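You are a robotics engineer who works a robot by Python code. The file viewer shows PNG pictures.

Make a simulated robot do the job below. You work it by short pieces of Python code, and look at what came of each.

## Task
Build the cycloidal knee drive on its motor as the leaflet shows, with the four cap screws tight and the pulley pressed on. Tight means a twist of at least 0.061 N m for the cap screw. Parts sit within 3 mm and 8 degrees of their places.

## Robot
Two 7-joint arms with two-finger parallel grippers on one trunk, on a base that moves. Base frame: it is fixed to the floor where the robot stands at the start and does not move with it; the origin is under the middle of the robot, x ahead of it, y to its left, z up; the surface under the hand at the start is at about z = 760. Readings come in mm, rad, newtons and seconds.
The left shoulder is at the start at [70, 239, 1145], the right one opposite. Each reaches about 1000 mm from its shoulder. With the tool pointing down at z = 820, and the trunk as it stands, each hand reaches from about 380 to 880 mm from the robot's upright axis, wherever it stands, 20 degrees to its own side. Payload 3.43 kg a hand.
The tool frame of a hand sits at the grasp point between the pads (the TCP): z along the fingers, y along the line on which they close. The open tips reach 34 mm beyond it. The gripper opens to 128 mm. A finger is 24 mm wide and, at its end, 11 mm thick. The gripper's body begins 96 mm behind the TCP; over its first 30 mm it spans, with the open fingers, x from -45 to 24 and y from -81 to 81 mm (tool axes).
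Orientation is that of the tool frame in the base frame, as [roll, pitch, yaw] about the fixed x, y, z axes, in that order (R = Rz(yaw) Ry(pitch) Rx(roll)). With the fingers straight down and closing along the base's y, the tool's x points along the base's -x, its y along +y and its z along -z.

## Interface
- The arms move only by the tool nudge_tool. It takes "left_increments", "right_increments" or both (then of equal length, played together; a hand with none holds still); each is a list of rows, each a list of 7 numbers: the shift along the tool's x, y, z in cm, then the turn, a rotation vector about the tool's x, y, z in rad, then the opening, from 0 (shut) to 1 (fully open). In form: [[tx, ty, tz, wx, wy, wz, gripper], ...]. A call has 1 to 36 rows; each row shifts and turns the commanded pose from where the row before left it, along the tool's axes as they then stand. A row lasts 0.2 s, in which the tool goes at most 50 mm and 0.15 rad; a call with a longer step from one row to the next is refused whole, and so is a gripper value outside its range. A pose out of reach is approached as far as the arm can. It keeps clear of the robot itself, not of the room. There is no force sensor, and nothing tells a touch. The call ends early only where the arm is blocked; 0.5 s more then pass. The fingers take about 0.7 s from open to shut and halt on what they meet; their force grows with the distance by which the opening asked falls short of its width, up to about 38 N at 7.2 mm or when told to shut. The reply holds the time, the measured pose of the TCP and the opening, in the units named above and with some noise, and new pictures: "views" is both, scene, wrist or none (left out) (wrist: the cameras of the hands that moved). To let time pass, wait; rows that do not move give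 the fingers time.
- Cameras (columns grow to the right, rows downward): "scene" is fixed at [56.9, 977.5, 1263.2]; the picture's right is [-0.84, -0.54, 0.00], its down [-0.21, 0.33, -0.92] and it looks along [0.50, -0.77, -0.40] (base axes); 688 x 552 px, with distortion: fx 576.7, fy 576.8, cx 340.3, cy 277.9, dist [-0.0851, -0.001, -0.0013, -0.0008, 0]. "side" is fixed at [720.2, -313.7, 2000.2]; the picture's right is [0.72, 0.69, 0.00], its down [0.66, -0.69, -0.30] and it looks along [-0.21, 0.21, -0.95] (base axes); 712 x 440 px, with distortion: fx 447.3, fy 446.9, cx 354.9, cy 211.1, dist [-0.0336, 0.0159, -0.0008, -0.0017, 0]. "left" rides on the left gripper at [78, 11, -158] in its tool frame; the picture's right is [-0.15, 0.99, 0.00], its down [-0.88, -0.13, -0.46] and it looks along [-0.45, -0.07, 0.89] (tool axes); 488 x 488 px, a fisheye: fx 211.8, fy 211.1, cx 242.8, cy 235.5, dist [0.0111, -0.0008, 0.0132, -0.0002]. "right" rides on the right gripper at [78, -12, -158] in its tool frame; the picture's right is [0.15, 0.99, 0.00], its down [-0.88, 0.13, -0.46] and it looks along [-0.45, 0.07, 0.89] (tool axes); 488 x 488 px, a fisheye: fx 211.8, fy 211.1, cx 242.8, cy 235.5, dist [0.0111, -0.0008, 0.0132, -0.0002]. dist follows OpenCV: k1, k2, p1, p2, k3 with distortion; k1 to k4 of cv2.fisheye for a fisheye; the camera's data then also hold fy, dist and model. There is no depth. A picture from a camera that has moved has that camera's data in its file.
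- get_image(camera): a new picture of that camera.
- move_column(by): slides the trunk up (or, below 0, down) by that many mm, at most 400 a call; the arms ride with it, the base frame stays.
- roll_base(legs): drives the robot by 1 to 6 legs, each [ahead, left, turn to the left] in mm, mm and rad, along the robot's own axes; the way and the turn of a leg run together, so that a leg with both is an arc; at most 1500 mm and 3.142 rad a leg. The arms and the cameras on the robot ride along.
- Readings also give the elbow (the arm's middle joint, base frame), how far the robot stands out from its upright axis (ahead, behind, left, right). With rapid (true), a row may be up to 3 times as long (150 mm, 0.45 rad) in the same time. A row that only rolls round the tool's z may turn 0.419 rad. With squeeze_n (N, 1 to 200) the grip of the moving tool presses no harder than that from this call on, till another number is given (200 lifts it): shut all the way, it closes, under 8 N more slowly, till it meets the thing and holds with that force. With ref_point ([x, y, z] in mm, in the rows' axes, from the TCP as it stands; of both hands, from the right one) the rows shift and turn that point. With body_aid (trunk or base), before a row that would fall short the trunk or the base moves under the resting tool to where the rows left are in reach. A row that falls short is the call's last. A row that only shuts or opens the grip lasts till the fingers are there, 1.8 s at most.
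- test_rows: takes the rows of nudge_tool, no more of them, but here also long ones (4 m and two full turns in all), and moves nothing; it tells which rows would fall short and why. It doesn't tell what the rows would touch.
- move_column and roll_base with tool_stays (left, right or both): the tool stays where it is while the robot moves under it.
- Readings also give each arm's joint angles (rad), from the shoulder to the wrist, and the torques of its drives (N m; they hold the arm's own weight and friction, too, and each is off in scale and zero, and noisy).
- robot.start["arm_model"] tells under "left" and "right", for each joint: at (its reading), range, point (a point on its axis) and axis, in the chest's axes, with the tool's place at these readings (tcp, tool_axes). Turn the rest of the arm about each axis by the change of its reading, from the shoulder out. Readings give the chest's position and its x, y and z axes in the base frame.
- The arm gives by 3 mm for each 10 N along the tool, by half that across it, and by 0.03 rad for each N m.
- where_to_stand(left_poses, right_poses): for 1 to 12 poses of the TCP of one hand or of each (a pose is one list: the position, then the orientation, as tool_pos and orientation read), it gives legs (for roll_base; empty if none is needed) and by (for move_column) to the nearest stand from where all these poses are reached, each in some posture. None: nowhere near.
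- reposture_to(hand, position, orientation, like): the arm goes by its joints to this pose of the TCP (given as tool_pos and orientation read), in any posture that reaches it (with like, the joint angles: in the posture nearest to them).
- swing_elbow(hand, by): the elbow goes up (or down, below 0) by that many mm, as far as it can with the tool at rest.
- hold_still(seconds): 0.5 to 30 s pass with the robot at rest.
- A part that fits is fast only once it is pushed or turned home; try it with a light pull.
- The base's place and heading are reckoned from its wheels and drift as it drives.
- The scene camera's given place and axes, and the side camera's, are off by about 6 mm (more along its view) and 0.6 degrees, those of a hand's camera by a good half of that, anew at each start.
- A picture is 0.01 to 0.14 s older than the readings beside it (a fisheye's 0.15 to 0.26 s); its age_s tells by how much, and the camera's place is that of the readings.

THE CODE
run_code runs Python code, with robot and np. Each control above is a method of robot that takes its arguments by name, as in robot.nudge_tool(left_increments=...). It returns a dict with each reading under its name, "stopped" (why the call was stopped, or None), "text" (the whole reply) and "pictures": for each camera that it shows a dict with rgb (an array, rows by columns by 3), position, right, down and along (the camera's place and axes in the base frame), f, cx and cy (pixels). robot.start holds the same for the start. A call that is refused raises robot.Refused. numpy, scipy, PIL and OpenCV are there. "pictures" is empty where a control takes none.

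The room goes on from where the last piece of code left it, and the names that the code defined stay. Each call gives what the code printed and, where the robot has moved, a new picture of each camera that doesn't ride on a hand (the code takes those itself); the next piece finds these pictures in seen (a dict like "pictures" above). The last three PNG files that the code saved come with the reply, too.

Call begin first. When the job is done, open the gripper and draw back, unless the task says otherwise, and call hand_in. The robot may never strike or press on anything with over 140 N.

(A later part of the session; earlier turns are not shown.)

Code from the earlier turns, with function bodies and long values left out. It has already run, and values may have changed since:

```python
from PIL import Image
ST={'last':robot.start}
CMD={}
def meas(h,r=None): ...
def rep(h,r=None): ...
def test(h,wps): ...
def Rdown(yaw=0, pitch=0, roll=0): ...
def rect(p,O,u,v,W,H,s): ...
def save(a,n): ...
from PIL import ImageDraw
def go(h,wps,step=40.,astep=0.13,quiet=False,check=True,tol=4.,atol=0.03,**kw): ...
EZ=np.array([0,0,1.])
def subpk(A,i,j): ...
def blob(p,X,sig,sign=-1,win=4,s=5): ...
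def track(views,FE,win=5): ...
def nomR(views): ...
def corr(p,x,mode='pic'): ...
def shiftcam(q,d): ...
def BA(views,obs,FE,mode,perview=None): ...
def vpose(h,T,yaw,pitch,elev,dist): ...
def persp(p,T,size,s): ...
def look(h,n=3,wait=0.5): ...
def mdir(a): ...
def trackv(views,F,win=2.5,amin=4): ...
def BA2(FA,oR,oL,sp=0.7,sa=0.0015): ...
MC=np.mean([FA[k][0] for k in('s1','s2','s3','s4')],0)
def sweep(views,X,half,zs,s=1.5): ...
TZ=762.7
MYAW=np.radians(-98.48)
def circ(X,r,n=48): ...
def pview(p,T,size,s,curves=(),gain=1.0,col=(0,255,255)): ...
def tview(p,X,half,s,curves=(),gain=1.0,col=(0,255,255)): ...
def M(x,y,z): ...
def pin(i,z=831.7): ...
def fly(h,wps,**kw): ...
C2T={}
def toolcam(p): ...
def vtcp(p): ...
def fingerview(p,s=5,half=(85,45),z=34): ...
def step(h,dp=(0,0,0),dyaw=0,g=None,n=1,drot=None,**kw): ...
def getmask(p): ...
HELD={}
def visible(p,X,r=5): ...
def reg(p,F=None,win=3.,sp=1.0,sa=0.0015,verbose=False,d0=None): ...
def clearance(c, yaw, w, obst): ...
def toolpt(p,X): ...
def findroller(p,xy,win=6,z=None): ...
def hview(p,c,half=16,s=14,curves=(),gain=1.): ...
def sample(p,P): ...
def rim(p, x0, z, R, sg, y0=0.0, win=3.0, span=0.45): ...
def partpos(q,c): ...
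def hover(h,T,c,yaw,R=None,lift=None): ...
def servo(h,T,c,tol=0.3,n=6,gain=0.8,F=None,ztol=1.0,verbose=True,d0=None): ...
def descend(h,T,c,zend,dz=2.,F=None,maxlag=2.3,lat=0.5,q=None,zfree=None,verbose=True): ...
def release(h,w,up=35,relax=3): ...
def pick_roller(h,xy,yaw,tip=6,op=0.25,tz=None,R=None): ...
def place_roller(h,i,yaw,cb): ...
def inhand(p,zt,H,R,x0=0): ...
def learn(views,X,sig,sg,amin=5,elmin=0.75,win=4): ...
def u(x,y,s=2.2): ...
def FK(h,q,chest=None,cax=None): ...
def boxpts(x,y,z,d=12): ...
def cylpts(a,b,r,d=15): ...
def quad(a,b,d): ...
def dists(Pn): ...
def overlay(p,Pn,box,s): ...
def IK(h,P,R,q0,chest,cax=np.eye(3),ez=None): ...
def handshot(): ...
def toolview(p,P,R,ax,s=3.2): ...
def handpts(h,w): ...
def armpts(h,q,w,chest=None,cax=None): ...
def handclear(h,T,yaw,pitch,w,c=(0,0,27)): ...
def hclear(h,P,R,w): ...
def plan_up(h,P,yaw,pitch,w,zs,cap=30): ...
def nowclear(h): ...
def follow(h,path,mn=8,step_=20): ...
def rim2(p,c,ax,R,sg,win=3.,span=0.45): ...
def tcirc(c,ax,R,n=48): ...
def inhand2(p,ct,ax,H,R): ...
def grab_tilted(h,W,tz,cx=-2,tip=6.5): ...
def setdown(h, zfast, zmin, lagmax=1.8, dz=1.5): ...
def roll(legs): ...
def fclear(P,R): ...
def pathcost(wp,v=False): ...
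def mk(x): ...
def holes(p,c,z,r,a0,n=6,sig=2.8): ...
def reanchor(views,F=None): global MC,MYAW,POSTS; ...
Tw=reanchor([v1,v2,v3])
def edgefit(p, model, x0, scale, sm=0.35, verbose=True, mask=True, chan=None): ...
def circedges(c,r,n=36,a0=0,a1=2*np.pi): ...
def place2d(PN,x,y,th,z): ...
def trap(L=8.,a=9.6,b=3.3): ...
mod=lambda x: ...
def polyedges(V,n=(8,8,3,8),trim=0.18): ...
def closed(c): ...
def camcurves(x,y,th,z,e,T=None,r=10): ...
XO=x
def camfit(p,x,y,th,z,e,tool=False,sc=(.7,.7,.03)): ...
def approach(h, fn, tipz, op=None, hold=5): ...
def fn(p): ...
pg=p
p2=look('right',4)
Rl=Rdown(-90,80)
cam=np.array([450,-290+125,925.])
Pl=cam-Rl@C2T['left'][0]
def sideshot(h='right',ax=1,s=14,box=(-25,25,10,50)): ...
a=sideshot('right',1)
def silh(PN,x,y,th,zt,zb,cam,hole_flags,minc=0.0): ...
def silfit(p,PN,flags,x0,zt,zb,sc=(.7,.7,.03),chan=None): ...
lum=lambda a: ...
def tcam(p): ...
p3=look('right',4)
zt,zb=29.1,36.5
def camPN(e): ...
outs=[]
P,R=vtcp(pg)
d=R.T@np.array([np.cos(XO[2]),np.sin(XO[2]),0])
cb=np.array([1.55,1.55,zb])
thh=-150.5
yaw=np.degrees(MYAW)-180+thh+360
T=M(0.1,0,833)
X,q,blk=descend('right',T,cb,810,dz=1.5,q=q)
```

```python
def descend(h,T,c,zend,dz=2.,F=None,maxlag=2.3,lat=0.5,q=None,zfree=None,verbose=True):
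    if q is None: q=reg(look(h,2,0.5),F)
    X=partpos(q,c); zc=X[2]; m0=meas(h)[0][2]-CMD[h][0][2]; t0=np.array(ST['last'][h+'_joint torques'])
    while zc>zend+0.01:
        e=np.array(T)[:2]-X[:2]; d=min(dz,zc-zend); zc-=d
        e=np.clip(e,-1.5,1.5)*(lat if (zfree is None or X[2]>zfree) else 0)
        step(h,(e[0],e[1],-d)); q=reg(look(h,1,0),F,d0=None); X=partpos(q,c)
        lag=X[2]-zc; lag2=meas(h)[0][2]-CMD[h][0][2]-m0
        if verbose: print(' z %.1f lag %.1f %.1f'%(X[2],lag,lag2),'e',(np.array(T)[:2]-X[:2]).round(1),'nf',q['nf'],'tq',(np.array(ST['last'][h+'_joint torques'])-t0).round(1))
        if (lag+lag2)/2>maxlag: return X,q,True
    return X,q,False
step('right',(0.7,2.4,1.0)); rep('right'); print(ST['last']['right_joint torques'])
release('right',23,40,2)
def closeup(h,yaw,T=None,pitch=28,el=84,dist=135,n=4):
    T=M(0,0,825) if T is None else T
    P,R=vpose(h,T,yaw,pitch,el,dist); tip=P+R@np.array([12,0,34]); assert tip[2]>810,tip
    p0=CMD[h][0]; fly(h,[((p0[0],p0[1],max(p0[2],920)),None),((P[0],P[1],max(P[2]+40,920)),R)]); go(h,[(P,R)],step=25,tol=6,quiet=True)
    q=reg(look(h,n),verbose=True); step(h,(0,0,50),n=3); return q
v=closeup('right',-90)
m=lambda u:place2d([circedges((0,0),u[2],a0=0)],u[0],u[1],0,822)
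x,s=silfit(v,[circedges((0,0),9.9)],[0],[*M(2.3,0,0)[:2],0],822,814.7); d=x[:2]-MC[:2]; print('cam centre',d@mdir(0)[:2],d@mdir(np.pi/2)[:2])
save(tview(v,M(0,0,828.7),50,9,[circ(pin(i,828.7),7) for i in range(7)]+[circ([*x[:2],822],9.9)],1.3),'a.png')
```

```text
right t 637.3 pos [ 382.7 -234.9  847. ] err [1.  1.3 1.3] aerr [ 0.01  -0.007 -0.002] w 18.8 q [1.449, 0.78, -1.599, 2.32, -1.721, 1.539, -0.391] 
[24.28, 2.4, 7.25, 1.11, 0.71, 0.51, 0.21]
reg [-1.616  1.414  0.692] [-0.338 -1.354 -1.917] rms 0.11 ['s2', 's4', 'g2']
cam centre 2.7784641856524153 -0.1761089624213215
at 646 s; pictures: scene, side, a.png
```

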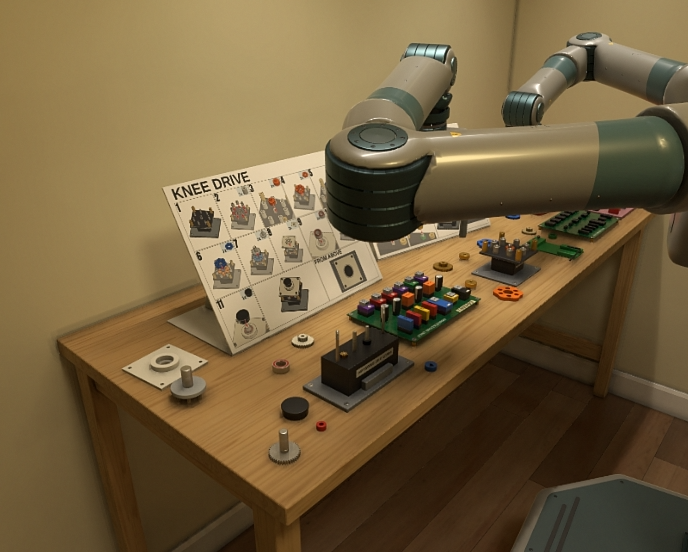

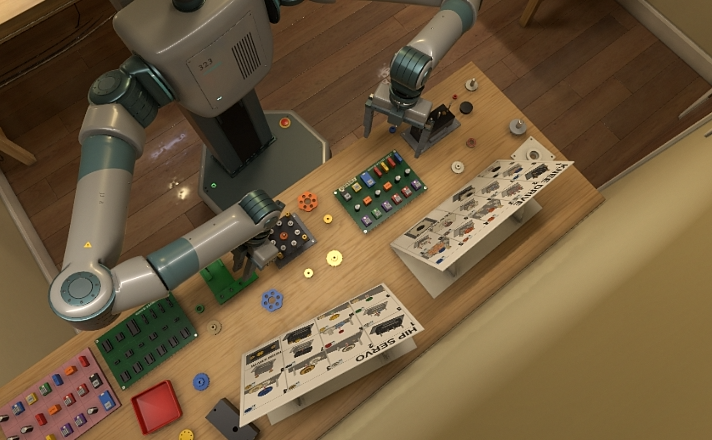

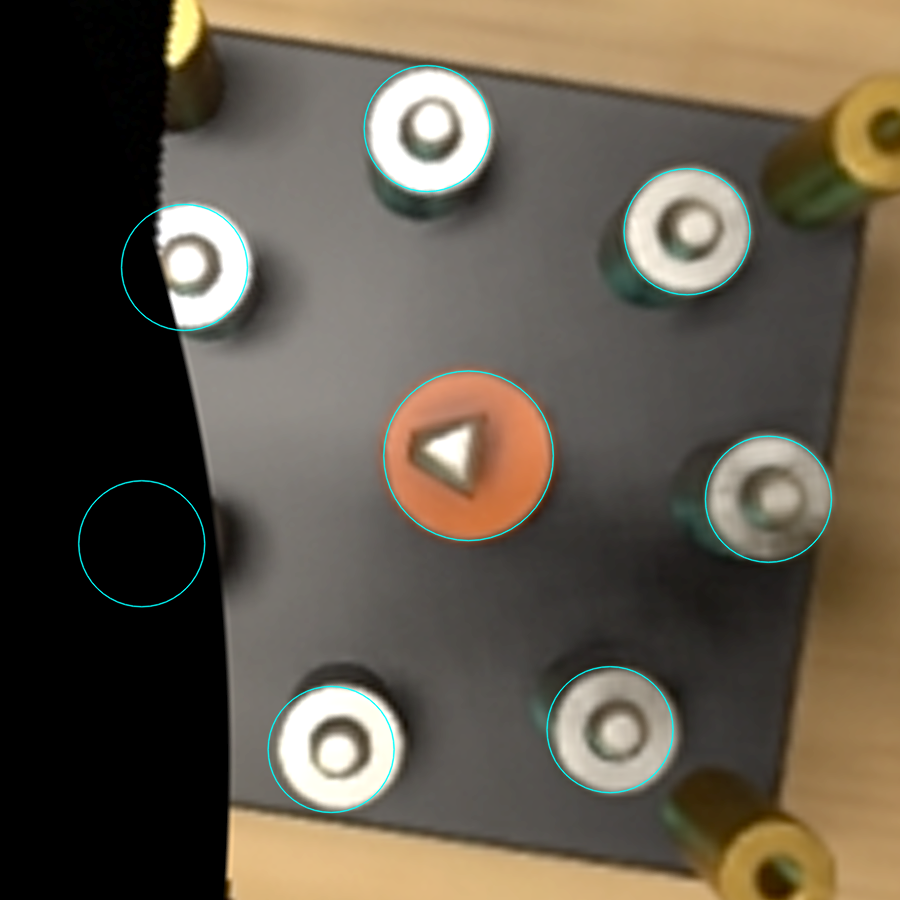

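```python
def cyc(e,rr,n=120,R=35.8):
    t=np.linspace(0,2*np.pi,n,endpoint=False); z=R*np.exp(1j*t)-e*np.exp(7j*t); dz=1j*R*np.exp(1j*t)-7j*e*np.exp(7j*t); nn=-1j*dz/np.abs(dz); z=z-rr*nn
    return np.c_[z.real,z.imag],np.c_[nn.real,nn.imag]
def discPN(e=2.4,rr=7.4,rb=10.3,rh=5.2,pc=18,ph=0):
    return [cyc(e,rr),circedges((0,0),rb,30)]+[circedges((pc*np.cos(ph+k*np.pi/3),pc*np.sin(ph+k*np.pi/3)),rh,14) for k in range(6)],[0]+[1]*7
def disccurves(x,y,th,z,**kw): return [closed(place2d([pn],x,y,th,z)[0]) for pn in discPN(**kw)[0]]
fly('right',[((430,-400,930),Rdown(-60)),((400,-450,980),Rdown(-30))])
OD=np.array([342,-109,770.]); DV=[]
P,R=vpose('left',OD,60,18,85,175); print(P,P+R@np.array([12,0,34]))
fly('left',[((380,-50,930),Rdown(-30),0.56),((343,-110,870),Rdown(-98))]); DV.append(look('left',4))
fly('left',[((343,-110,870),Rdown(-10))]); DV.append(look('left',4))
fly('left',[((400,-110,835+50),Rdown(-10))]); DV.append(look('left',4))
c,rr,a0,res=holes(DV[0],OD,770,18,-8); print(c,rr,a0,res)
def silfit2(p,pnf,x0,sc,zt,zb,chan=None):
    cam=p['position']; PN,fl=pnf(np.array(x0)); P,N=silh(PN,*x0[:3],zt,zb,cam,fl); far=(N[:,:2]*(P-cam)[:,:2]).sum(1)>0
    def m(u):
        PN,fl=pnf(u); P,N=silh(PN,*u[:3],zt,zb,cam,fl); P[:,2]=np.where(far,zt,zb); return P,N
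    return edgefit(p,m,x0,sc,chan=chan)
orange=lambda a:((a[...,0]-a[...,1]*1.25)/(a.sum(-1)+30)*100)[...,None]
outs=[]
for v in DV:
    c,rr,a0,res=holes(v,c,770,18,a0)
    x,s=silfit2(v,lambda u:discPN(*u[3:]),[c[0],c[1],np.radians(a0),2.4,7.4,10.2,5,18],[.5,.5,.02,.2,.2,.2,.2,.2],770,762.7); print(x,np.degrees(x[2]),s)
    outs.append(tview(v,[c[0],c[1],770],35,7,disccurves(*x[:3],770,e=x[3],rr=x[4],rb=x[5],rh=x[6],pc=x[7]),1.3))
save(np.hstack(outs),'a.png')
```

```text
[405.404 -21.182 818.17 ] [404.951 -21.966 782.126]
[ 341.676 -114.305  770.   ] 18.151653402981715 -8.25066286452662 [0.12 0.4  0.25 0.14 0.04 0.38]
[ 341.308 -115.295   -0.138    1.891    8.086   10.949    5.189   18.376] -7.935368171224145 1.3423940771486962
[ 344.851 -114.407   -0.133    1.917    7.955   11.06     5.203   18.631] -7.638239723816434 1.2237907167095483
[ 342.256 -115.401   -0.131    1.976    7.755   10.602    4.953   18.277] -7.478171899645287 1.3956752940855284
at 660 s; pictures: scene, side, a.png
```

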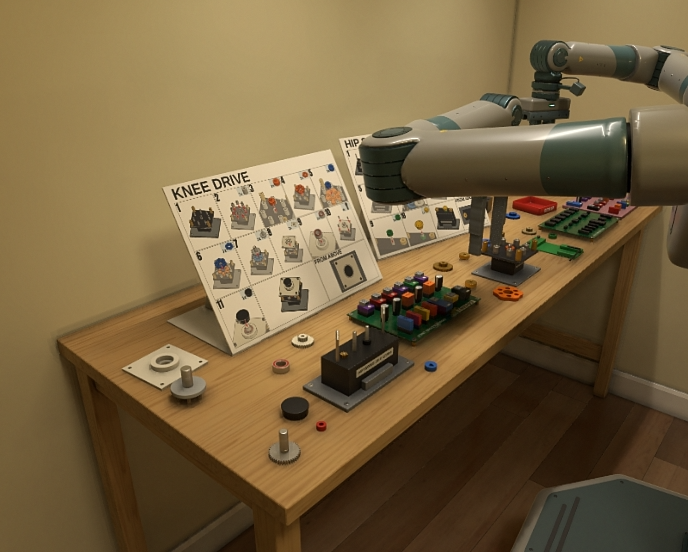

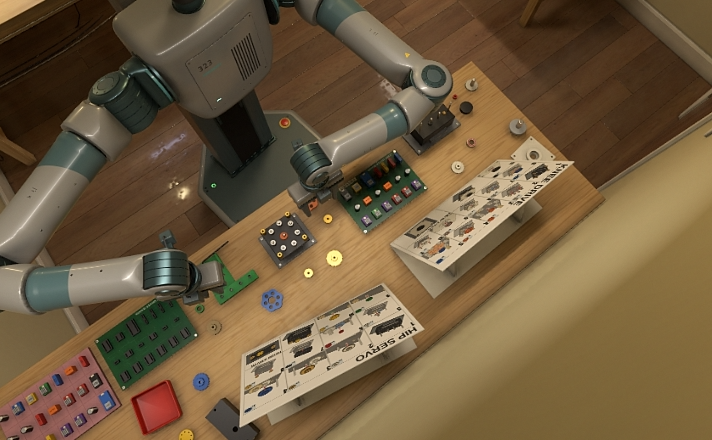

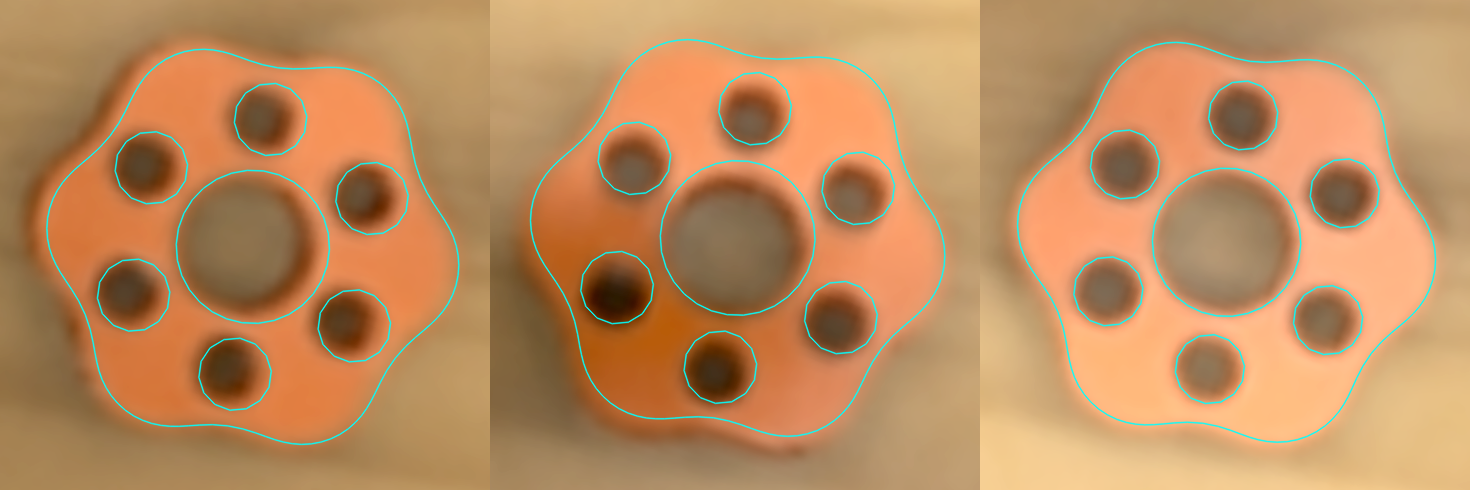

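```python
DP=dict(e=2.0,rr=7.6,rb=10.5,rh=4.95,pc=18.2)
def discfit(p,x0,zt,zb,ph=0,sc=(.6,.6,.015)):
    PN,fl=discPN(ph=ph,**DP); return silfit(p,PN,fl,x0,zt,zb,sc)
def lookr(h,n=2):
    p=look(h,n); q=reg(p); return p if q is None else q
def pick_disc(h,x0,yaw,depth,ph=0,tz=TZ,H=7.4,op=66,sq=20):
    fly(h,[((x0[0],x0[1],max(CMD[h][0][2],870)),Rdown(yaw),op/128),((x0[0],x0[1],840),None)])
    x=np.array(x0,float)
    for it in range(5):
        q=lookr(h); x,s=discfit(q,x,tz+H,tz,ph,sc=(1.2,1.2,.02)); P,R=vtcp(q)
        d=np.array([x[0],x[1],tz+H-depth])-34*R[:,2]-P; print('disc',x[:2],np.degrees(x[2]).round(1),'d',d.round(1),'nf',q.get('nf'))
        assert np.linalg.norm(d[:2])<8
        if it==0: step(h,(d[0],d[1],0)); step(h,(0,0,d[2]+4),n=4)
        elif it>1 and abs(d[2])<0.5 and np.linalg.norm(d[:2])<0.9: break
        elif it<4: step(h,d*(1 if it==1 else .8))
    step(h,g=0.0,squeeze_n=sq); ST['last']=robot.hold_still(seconds=1.0); q=lookr(h,3); x,s=discfit(q,x,tz+H,tz,ph); P,R=vtcp(q)
    c=toolpt(q,[x[0],x[1],tz]); dv=R.T@np.array([np.cos(x[2]),np.sin(x[2]),0]); th=np.arctan2(dv[1],dv[0]); print('w',q['w'],'bottom in tool',c,np.degrees(th),'tilt',R[:2,2])
    step(h,(0,0,30),n=4); p2=look(h,4); xh,s=discfit(tcam(p2),[c[0],c[1],th],c[2]-H,c[2],ph); print('in hand',xh[:2],np.degrees(xh[2]),s,p2['w'])
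    HELD[h]=[((xh[0],xh[1]),31,c[2]-H,c[2])]
    return p2,np.array([xh[0],xh[1],c[2]]),np.degrees(xh[2])
p2,cb,thh=pick_disc('left',[342,-115,np.radians(-7.7)],-97.7,3.2)
save(hview(p2,[0,0,cb[2]-7.4],38,9,disccurves(cb[0],cb[1],np.radians(thh),cb[2]-7.4,**DP)+disccurves(cb[0],cb[1],np.radians(thh),cb[2],**DP),1.4),'a.png')
```

```text
disc [ 341.421 -115.183] -7.8 d [ -0.1  -1.3 -44.1] nf 3
disc [ 341.925 -115.499] -7.8 d [ 0.9 -1.2 -4.8] nf 3
disc [ 342.06  -115.126] -7.9 d [ 0.   1.  -0.1] nf 3
disc [ 342.257 -114.152] -8.2 d [0.8 1.1 0.1] nf 3
disc [ 342.082 -113.54 ] -8.3 d [-0.4  0.7  1.3] nf 2
w 55.0 bottom in tool [ 0.687  0.243 37.06 ] 90.02538413826889 tilt [-0.003  0.001]
in hand [0.617 0.116] 90.23671358490026 1.3056546560045785 55.0
at 674 s; pictures: scene, side, a.png
```

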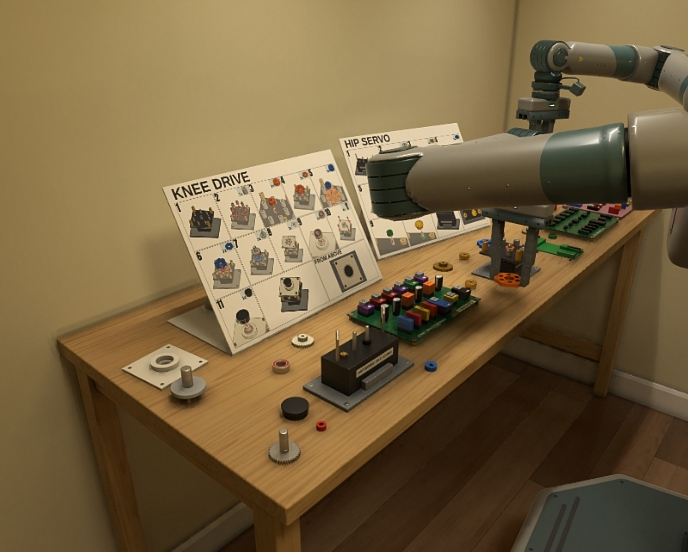

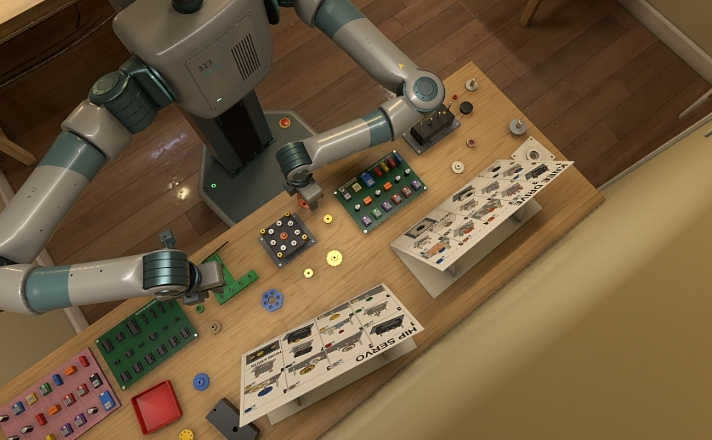

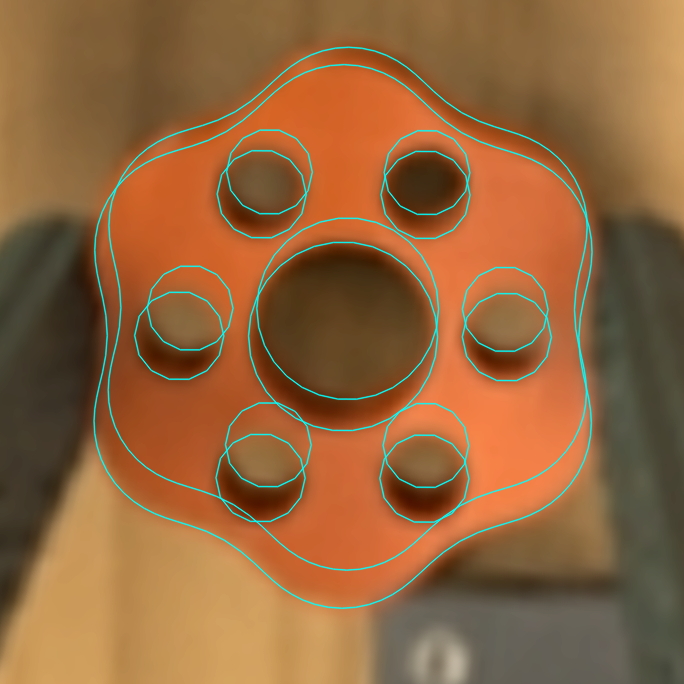

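```python
def yawerr(q,thh,want):
    R=vtcp(q)[1]; d=R@np.array([np.cos(np.radians(thh)),np.sin(np.radians(thh)),0]); return (want-np.degrees(np.arctan2(d[1],d[0]))+30)%60-30
yaw=np.degrees(MYAW)-180+thh+120; print(yaw)
T=M(2.2,0,833.5)
hover('left',T+EZ*8,cb,yaw)
q,e=servo('left',T,cb,tol=0.4,n=3); ye=yawerr(q,thh,np.degrees(MYAW)); print('yaw err',ye)
if abs(ye)>0.3: step('left',dyaw=ye)
q,e=servo('left',T,cb,tol=0.35); print('yaw err',yawerr(q,thh,np.degrees(MYAW)))
X,q,blk=descend('left',T,cb,823,dz=1.2,q=q,maxlag=1.7,zfree=829.5)
save(tview(q,M(0,0,828.7),52,8,[circ(pin(i,828.7),7) for i in range(7)]+disccurves(X[0],X[1],MYAW,X[2],**DP)[:2],1.4),'a.png')
```

```text
-68.55756506144814
 servo e [  1.06   0.16 -11.66] d [ 1.1 -1.1  0.8] nf 7 rms 0.25 tilt [-2.  5.]
 servo e [ 0.39 -0.66  0.07] d [ 0.8 -0.3  1.6] nf 7 rms 0.3 tilt [-1.  6.]
 servo e [ 0.48 -0.8  -0.48] d [0.2 0.6 1.2] nf 5 rms 0.15 tilt [-2.  3.]
yaw err 0.25671323506510646
 servo e [ 0.1  -0.88 -0.51] d [0.6 0.6 1.2] nf 7 rms 0.31 tilt [-2.  3.]
 servo e [-0.31  0.7   1.24] d [1.8 0.2 1.5] nf 6 rms 0.2 tilt [-0.  2.]
 servo e [-0.25 -0.08  0.01] d [-0.1 -0.1  0.4] nf 7 rms 0.21 tilt [0. 5.]
yaw err 0.21738046601367955
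 z 833.3 lag 1.0 1.3 e [-0.3 -0.1] nf 7 tq [ 0.3  0.3  0.  -0.6 -0.   0.1  0.1]
 z 832.0 lag 0.9 0.7 e [-0.   0.6] nf 6 tq [-0.3  1.   0.3  0.7 -0.   0.   0.1]
 z 831.0 lag 1.1 1.3 e [ 0.3 -0.2] nf 6 tq [-0.6  1.1  0.2 -0.4  0.   0.1  0.1]
 z 830.4 lag 1.7 2.5 e [ 0.1 -0. ] nf 6 tq [-0.7  0.7 -0.4 -0.7 -0.2  0.  -0.1]
at 684 s; pictures: scene, side, a.png
```

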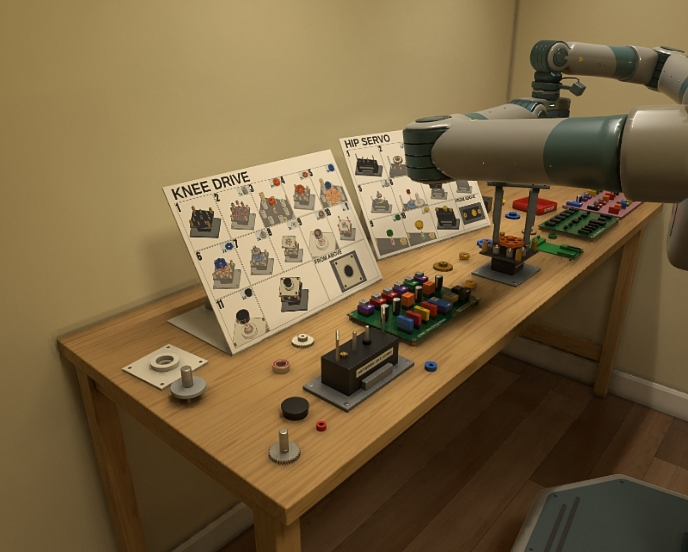

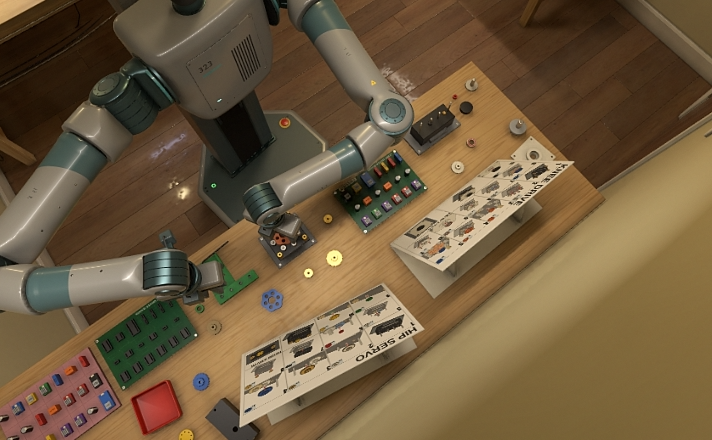

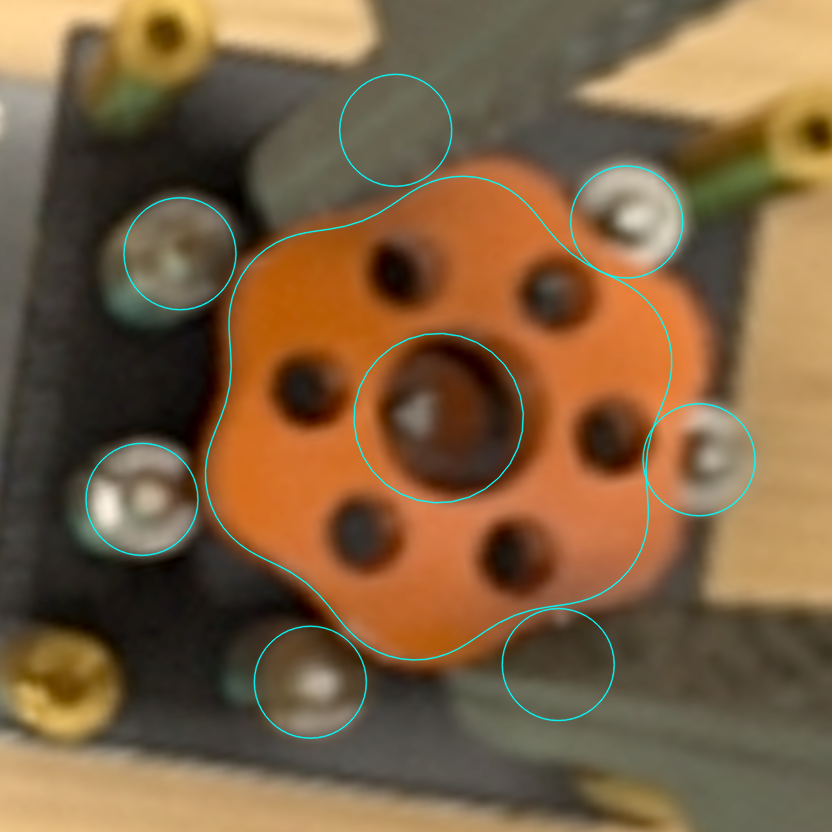

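```python
X,q,blk=descend('left',T,cb,826,dz=1.0,q=q,maxlag=1.6,zfree=829.5)
```

```text
z 830.6 lag 1.2 1.0 e [ 0.1 -0.1] nf 7 tq [-0.8 -0.8 -0.9  0.2 -0.2  0.2  0.2]
 z 830.4 lag 2.1 2.0 e [ 0.1 -0.1] nf 6 tq [-2.2  0.5 -1.1  0.2 -0.1  0.1  0.1]
at 684 s; pictures: scene, side
```

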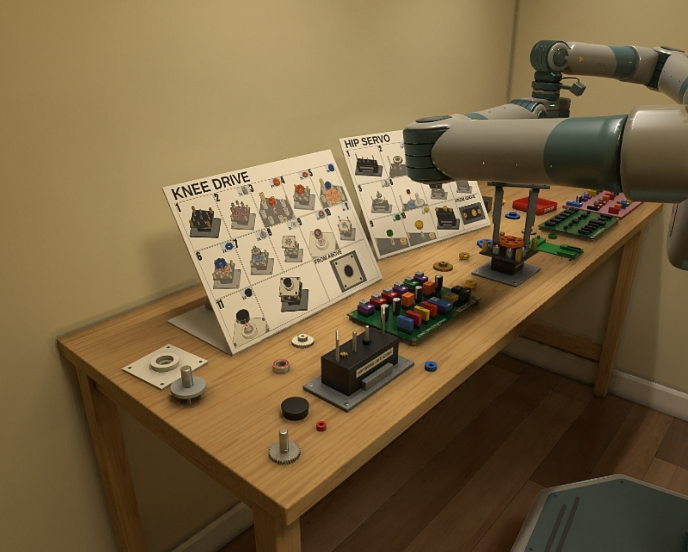

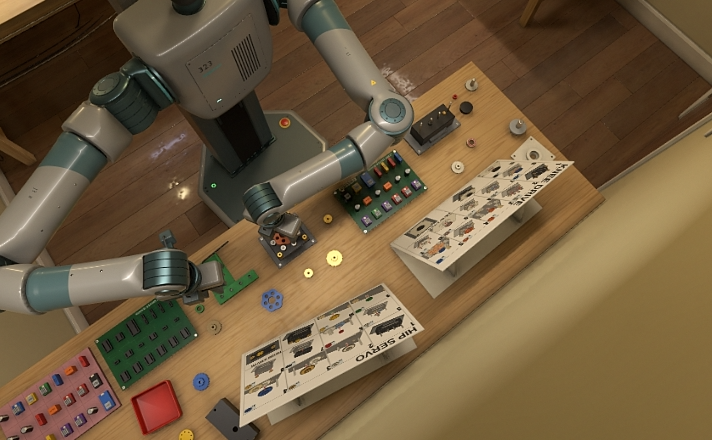

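```python
step('left',(0,0,6.5))
p=look('left',3); xh,s=discfit(tcam(p),[cb[0],cb[1],np.radians(thh)],cb[2]-7.4,cb[2]); print('in hand',xh[:2],np.degrees(xh[2]),p['w'])
cb=np.array([0.1,0.1,38.1]); T=M(2.0,0,831.5)
q,e=servo('left',T,cb,tol=0.3)
X,q,blk=descend('left',T,cb,824,dz=1.0,q=q,maxlag=2.2,zfree=829)
```

```text
code64:13: RuntimeWarning: Mean of empty slice.
  return -np.sqrt(np.linalg.norm(smp(P+N*s)-smp(P-N*s),axis=1)+0.05).mean()
numpy/_core/_methods.py:144: RuntimeWarning: invalid value encountered in scalar divide
  ret = ret.dtype.type(ret / rcount)
in hand [0.617 0.116] 90.23671358490026 55.0
 servo e [-0.35  1.34 -0.67] d [ 0.6  0.4 -0.1] nf 6 rms 0.22 tilt [-1.  2.]
 servo e [-0.84  0.01  0.17] d [1.1 0.3 0.5] nf 6 rms 0.15 tilt [-0.  4.]
 servo e [ 0.11 -0.06 -0.5 ] d [1.2 1.  0.9] nf 5 rms 0.13 tilt [1. 2.]
 z 831.9 lag 0.9 0.6 e [ 0. -0.] nf 5 tq [-0.2 -1.   1.   0.2  0.   0.2 -0.1]
 z 831.4 lag 1.4 -1.0 e [-0.1 -0.2] nf 6 tq [ 0.7 -1.2  0.9  0.7  0.1  0.1 -0. ]
 z 829.7 lag 0.7 -0.9 e [-0.   0.4] nf 7 tq [ 0.6 -0.7  0.4  1.2 -0.   0.2 -0. ]
 z 829.5 lag 1.5 0.0 e [ 0.4 -0.4] nf 7 tq [-0.6 -0.4  0.6  0.7 -0.   0.2 -0.1]
 z 829.5 lag 2.5 1.0 e [ 0.4 -0.5] nf 7 tq [-1.1  0.7  0.7 -0.4 -0.1  0.3 -0.1]
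 z 829.3 lag 3.3 2.0 e [ 0.3 -0.4] nf 7 tq [-2.   0.1 -0.4 -1.  -0.2  0.2 -0.2]
at 690 s; pictures: scene, side
```

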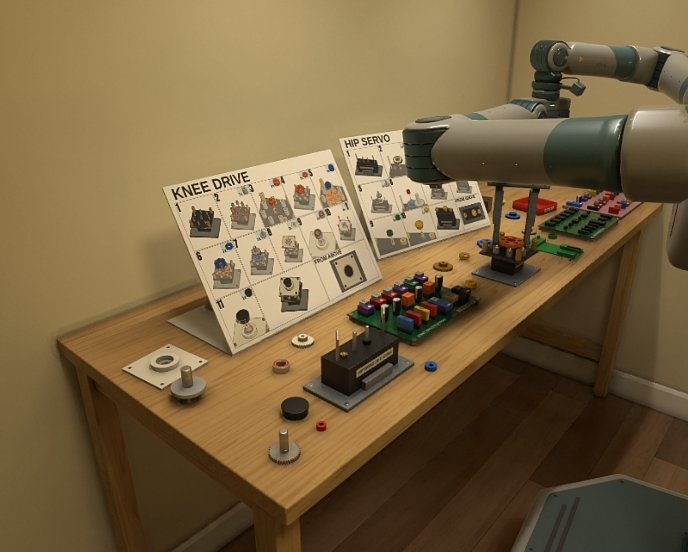

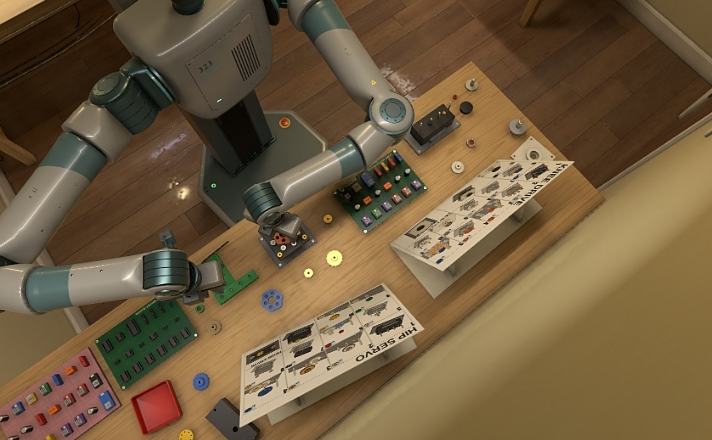

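```python
step('left',(0,0,2.5))
Rr=Rdown(75,70); f=np.array([np.cos(np.radians(75)),np.sin(np.radians(75)),0]); cam=M(0,0,848)-f*150; Pr=cam-Rr@C2T['right'][0]; print(cam,Pr)
wps=[((400,-450,980),Rdown(20,20),1.0),(Pr-f*100+EZ*60,Rdown(60,50)),(Pr-f*80+EZ*10,Rr),(Pr,Rr)]
test('right',wps)
for w in wps[:3]:
    fly('right',[w],step=25); print(ST['last']['right_elbow'],ST['last']['right_joint angles'])
    assert ST['last']['right_elbow'][2]>900
```

```text
[ 344.82  -378.154  848.   ] [ 378.542 -208.383  864.662]
right hand would fall short: row 2, 3, 4 (row 2: joint 4, 7 at its end (1 is at the shoulder); short by 45.0 mm and 0.227 rad; another posture of the arm reaches the last pose; with body_aid the robot looks for a place from which the rows are in reach)
[88.7, -718.1, 1164.8] [1.913, 1.456, -1.728, 2.354, -1.6, 1.372, -2.585]
Traceback (most recent call last):
  File "code76", line 7, in <module>
    fly('right',[w],step=25); print(ST['last']['right_elbow'],ST['last']['right_joint angles'])
    ~~~^^^^^^^^^^^^^^^^^^^^^
  File "code25", line 4, in fly
    go(h,wps,**kw); settle(h,1,1.5,0.008)
    ~~^^^^^^^^^^^^
  File "code12", line 12, in go
    if 'every row is in reach' not in t: raise RuntimeError('REACH: '+t)
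                                         ^^^^^^^^^^^^^^^^^^^^^^^^^^^^^^^
RuntimeError: REACH: right hand would fall short: row 7 (row 7: joint 4, 7 at its end (1 is at the shoulder); short by 26.0 mm and 0.122 rad; the last pose is in reach with the trunk moved by 50.0 mm; with body_aid the robot looks for a place from which the rows are in reach)
at 693 s; pictures: scene, side
```

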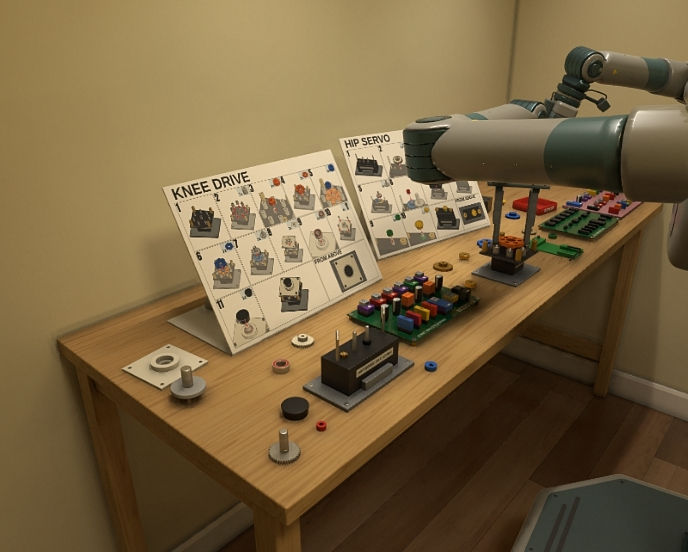

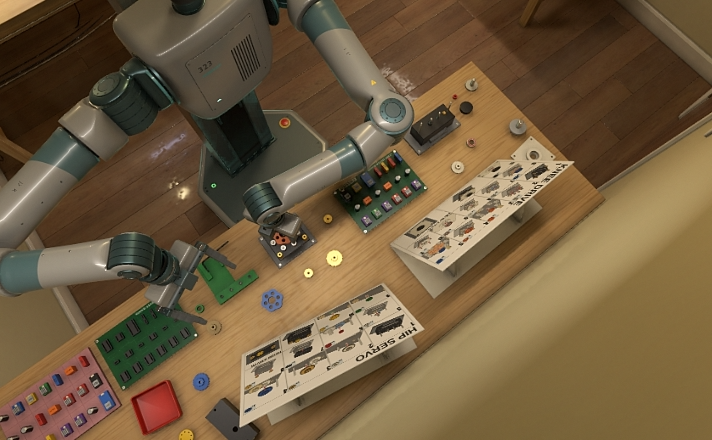

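```python
fly('right',[((400,-470,980),Rdown(-30))])
q=reg(look('left',2)); X=partpos(q,cb); print(X-M(2,0,0),ST['last']['left_joint torques'])
step('left',(0,0,1.5)); q,e=servo('left',M(2.0,0,830.3),cb,tol=0.35,ztol=0.7)
step('left',(0,0,-1.5)); q=reg(look('left',2)); X=partpos(q,cb); print(X-M(2,0,0))
step('left',g=60/128); step('left'); step('left'); HELD['left']=[]
q=reg(look('left',3)); print(q['w'])
save(tview(q,M(0,0,822),52,8,[circ(pin(i,828.7),7) for i in range(7)]+disccurves(*M(2,0,0)[:2],MYAW,822,**DP)[:2],1.4),'a.png')
```

```text
[  0.459   0.482 829.261] [17.32, -1.29, 6.13, 0.05, -0.08, -0.02, -0.02]
 servo e [-0.31 -0.36  0.9 ] d [0.9 0.6 0.7] nf 6 rms 0.28 tilt [1. 3.]
 servo e [-0.11  0.27 -0.19] d [-0.6 -0.5 -0. ] nf 6 rms 0.29 tilt [1. 3.]
[  0.088   0.539 829.324]
60.4
at 700 s; pictures: scene, side, a.png
```

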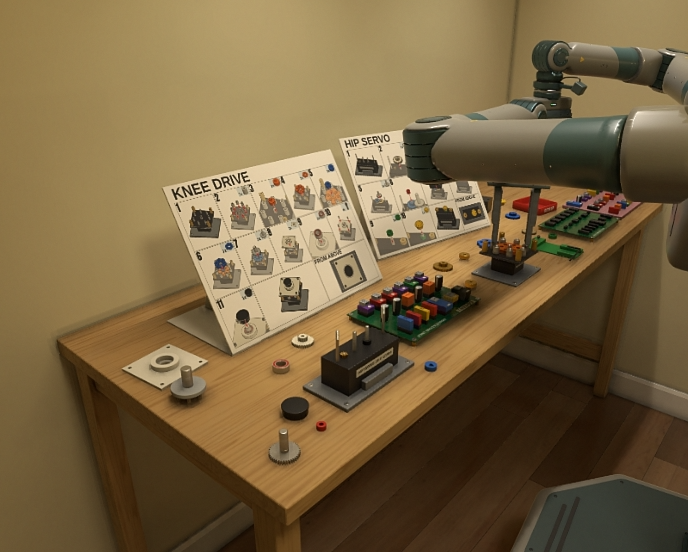

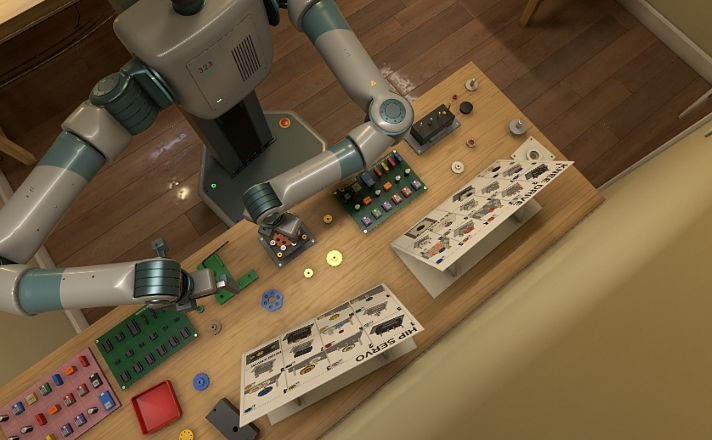

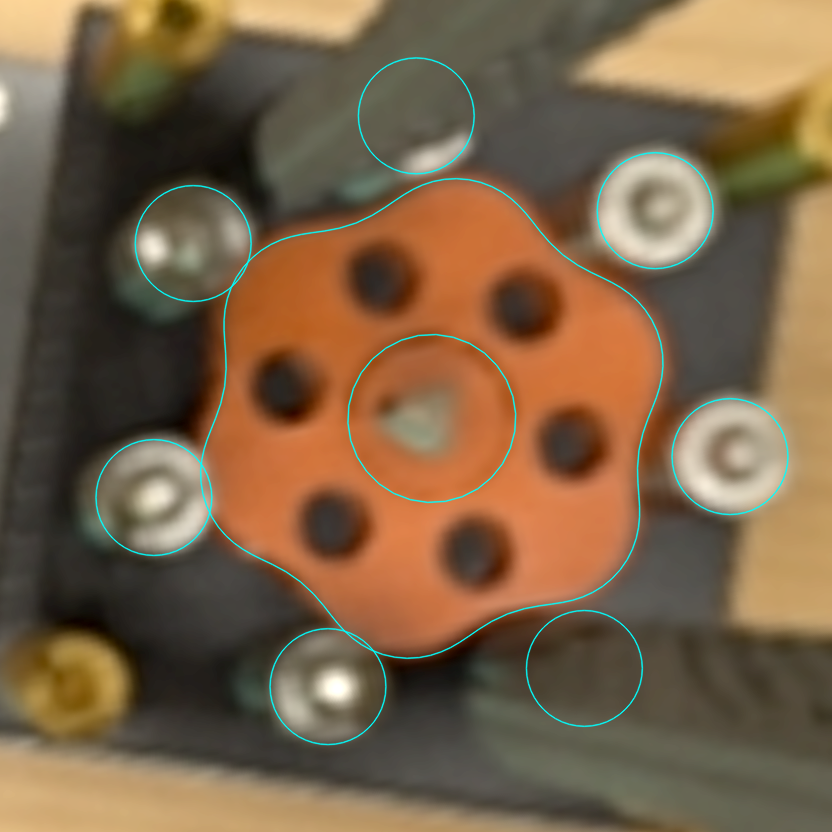

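```python
step('left',(0,0,50),n=4)
BC=Tw(np.array([363.8,226.8,770.])); print(BC)
P,R=vpose('left',BC,-100,28,83,150); print(P,P+R@np.array([12,0,34]))
fly('left',[((380,-50,930),Rdown(-80),0.3),(P+EZ*70,R)]); go('left',[(P,R)],step=20,tol=6,quiet=True); v=look('left',5); step('left',(0,0,60),n=3)
save(tview(v,BC,16,16,gain=1.8),'a.png')
```

```text
[363.922 228.17  770.   ]
[331.424 107.209 815.995] [330.492 101.924 780.341]
at 707 s; pictures: scene, side, a.png
```

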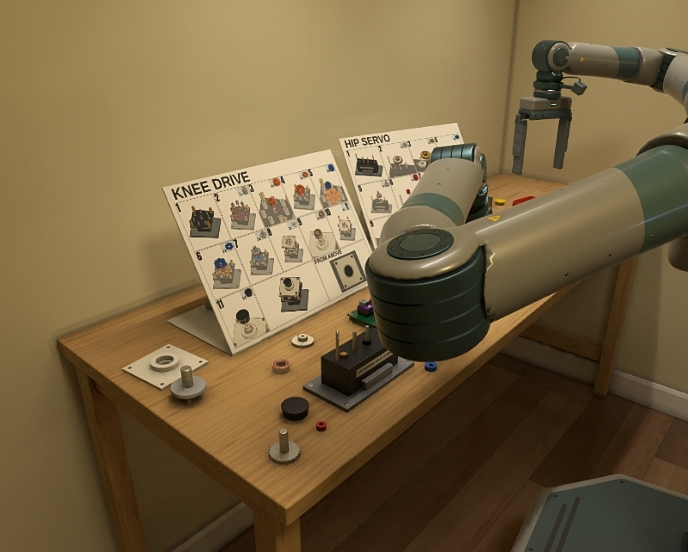

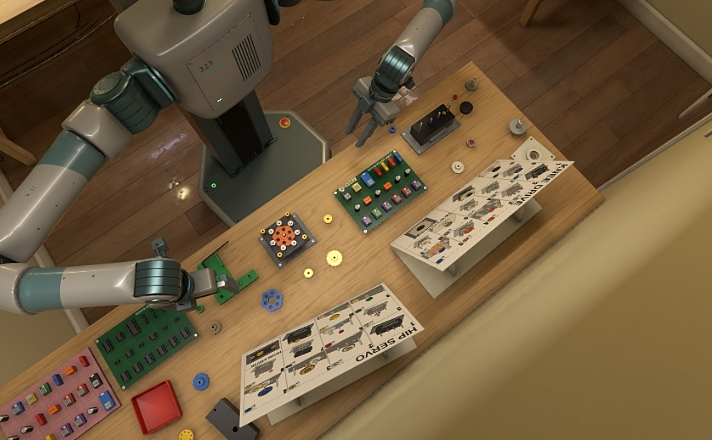

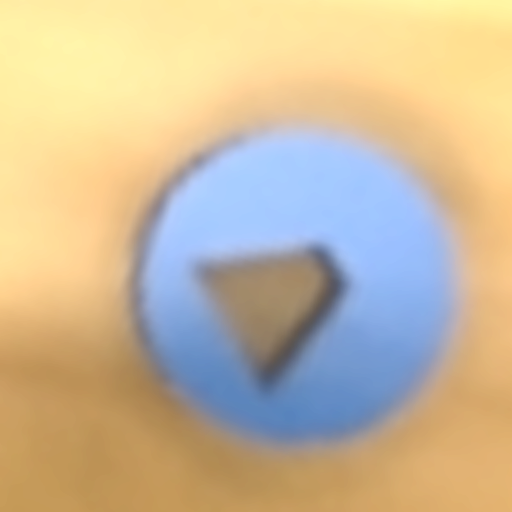

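```python
mod=lambda x:place2d([polyedges(trap(x[3],x[4],x[5])),circedges((x[6],0),x[7])],x[0],x[1],x[2],769.5)
XB,sc_=edgefit(v,mod,[BC[0]-2.5,BC[1]-1.7,np.radians(121),7.9,9.5,3.5,-1.3,9.9],[.7,.7,.03,.2,.2,.2,.2,.2],mask=False); print(XB,np.degrees(XB[2]))
eb=XB[6]; pyaw=-40-(np.degrees(MYAW)-np.degrees(XB[2])+360); print(pyaw)
cc=XB[:2]+eb*np.array([np.cos(XB[2]),np.sin(XB[2])])
fly('left',[((370,200,910),Rdown(-130),0.28),((cc[0],cc[1],900),Rdown(pyaw)),((cc[0],cc[1],850),None)])
st={'x':XB[:3].copy()}
def fn(p):
    x=st['x']; x,s=silfit(p,camPN(eb),[1,0],x,769.6,762.2,sc=(1.5,1.5,.02)); x[2]=XB[2]; st['x']=x; print('fit',x[:2],round(s,2)); return x[:2]+eb*np.array([np.cos(x[2]),np.sin(x[2])])
W=approach('left',fn,762.2+3)
step('left',g=0.0,squeeze_n=20); pg=look('left',3,0.8); print(pg['w']); W=fn(pg)
x=st['x']; ch=toolpt(pg,[x[0],x[1],762.2]); P,R=vtcp(pg); dth=R.T@np.array([np.cos(x[2]),np.sin(x[2]),0]); th=np.arctan2(dth[1],dth[0]); print(ch,np.degrees(th))
step('left',(0,0,30),n=3); p2=look('left',4); zb=ch[2]; zt=zb-7.4
for chn in(lum,None):
    xh,s=silfit(tcam(p2),camPN(eb),[1,0],[ch[0],ch[1],th],zt,zb,chan=chn); print(xh[:2],np.degrees(xh[2]).round(1),s)
save(hview(p2,[0,0,zt],curves=camcurves(*xh,zt,eb)+camcurves(*xh,zb,eb),gain=1.5),'a.png')
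```

```text
[361.272 226.312   2.112   7.901   9.548   2.825  -1.232   9.864] 120.98648115454924
-180.2192401991024
fit [359.901 227.888] 1.33
approach [360.5 226.8] [ -0.4   1.  -52.4]
fit [359.936 227.551] 1.42
approach [360.6 226.5] [ 1.9  0.5 -4.4]
18.5
fit [359.962 226.65 ] 1.33
[-1.17  -0.509 38.347] -121.22471859078745
[-0.862 -0.92 ] -121.5 3.574042424122449
[-0.888 -0.882] -119.0 1.256523812226909
at 719 s; pictures: scene, side, a.png
```

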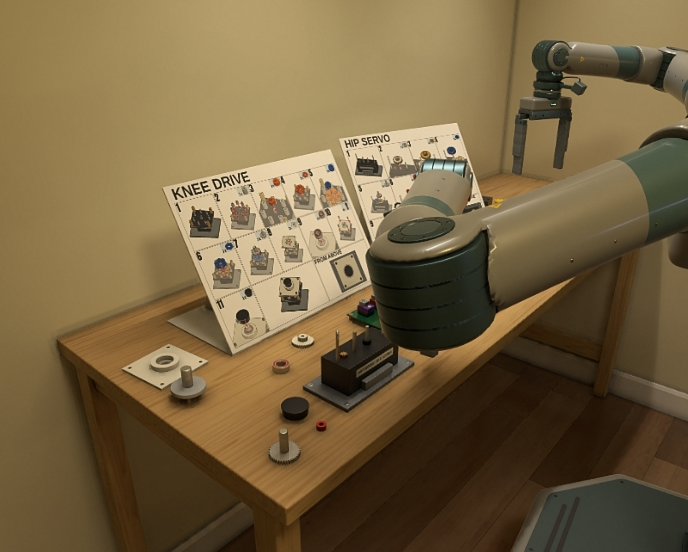

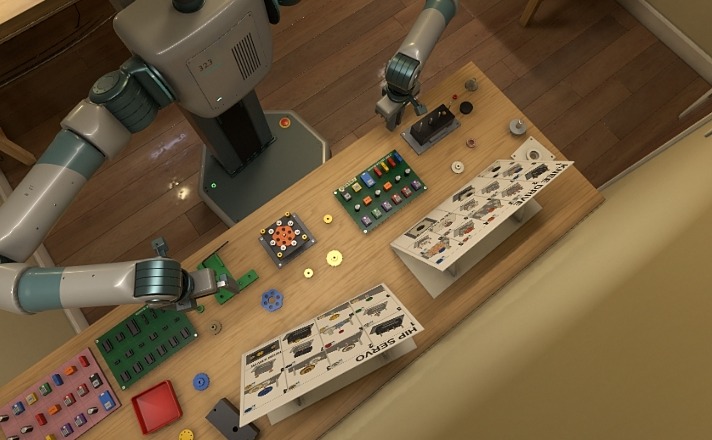

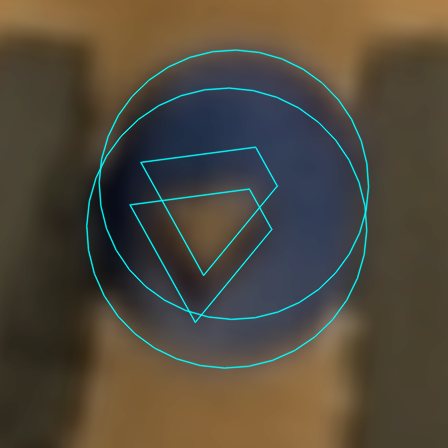

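```python
cb=np.array([-0.75,-0.9,zb-0.4]); thh=-121; yaw=np.degrees(MYAW)-180+thh+360; print(yaw)
HELD['left']=[((-0.2,0.2),10,zt,zb)]
fly('left',[(CMD['left'][0]*[1,1,0]+[0,0,915],None),((390,50,915),Rdown(-90))])
T=M(-0.6,0,833)
hover('left',T+EZ*8,cb,yaw)
q,e=servo('left',T,cb,tol=0.35); print('yawerr',yawerr(q,thh,np.degrees(MYAW)))
X,q,blk=descend('left',T,cb,816,dz=1.5,q=q,zfree=828.5,maxlag=2.6)
save(tview(q,M(0,0,829.5),30,9,camcurves(*partpos(q,cb-EZ*7.4)[:2],MYAW,X[2]+7.4,eb),1.5),'a.png')
```

```text
-39.7942786463484
 servo e [ -0.74  -0.44 -10.35] d [-0.   0.7  0.7] nf 5 rms 0.26 tilt [-4.  3.]
 servo e [ 0.77  0.73 -0.44] d [ 1.1 -1.2 -0.6] nf 5 rms 0.17 tilt [-5.  2.]
 servo e [ 0.07 -0.65 -0.25] d [0.4 0.1 0.4] nf 5 rms 0.15 tilt [-4.  1.]
 servo e [ 0.22 -0.62 -0.34] d [ 0.2 -0.   0.5] nf 5 rms 0.1 tilt [-4.  2.]
 servo e [-0.66  0.63  0.42] d [ 1.6 -1.2 -0. ] nf 6 rms 0.42 tilt [-4.  3.]
 servo e [-0.3  -0.33  0.23] d [ 1.3 -0.   0.6] nf 5 rms 0.33 tilt [-4.  1.]
yawerr 0.13203464823753563
 z 832.5 lag 1.2 0.6 e [-0.3 -0.2] nf 5 tq [-0.8 -1.4  0.9 -0.1  0.1  0.   0. ]
 z 830.7 lag 0.9 0.0 e [-0.1  0.6] nf 4 tq [-0.6 -1.9  0.4  0.9 -0.1  0.   0.2]
 z 829.7 lag 1.4 0.3 e [0.5 1. ] nf 4 tq [ 0.2 -0.2  1.1  0.8  0.  -0.   0. ]
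 z 826.8 lag 0.0 -1.0 e [-0.   0.1] nf 5 tq [-0.5 -1.1  0.6  1.5 -0.  -0.   0. ]
 z 826.5 lag 1.2 0.4 e [ 0.2 -0.3] nf 6 tq [-0.2 -1.2 -0.2  0.5 -0.  -0.2 -0.1]
 z 824.9 lag 1.1 0.4 e [-0.2 -0.2] nf 6 tq [-0.6  1.4  0.2 -0.1 -0.1 -0.4 -0.1]
 z 822.7 lag 0.4 -0.4 e [-0.2 -0.2] nf 6 tq [-0.4 -0.9  0.5  0.4 -0.1 -0.3 -0.1]
 z 822.3 lag 1.5 1.1 e [-0.4 -0.2] nf 6 tq [-2.   1.6 -1.3  0.8  0.1 -0.5  0.1]
 z 822.3 lag 3.0 2.6 e [-0.5 -0.1] nf 5 tq [-2.1  0.  -1.4  0.5  0.1 -0.5 -0.1]
at 736 s; pictures: scene, side, a.png
```

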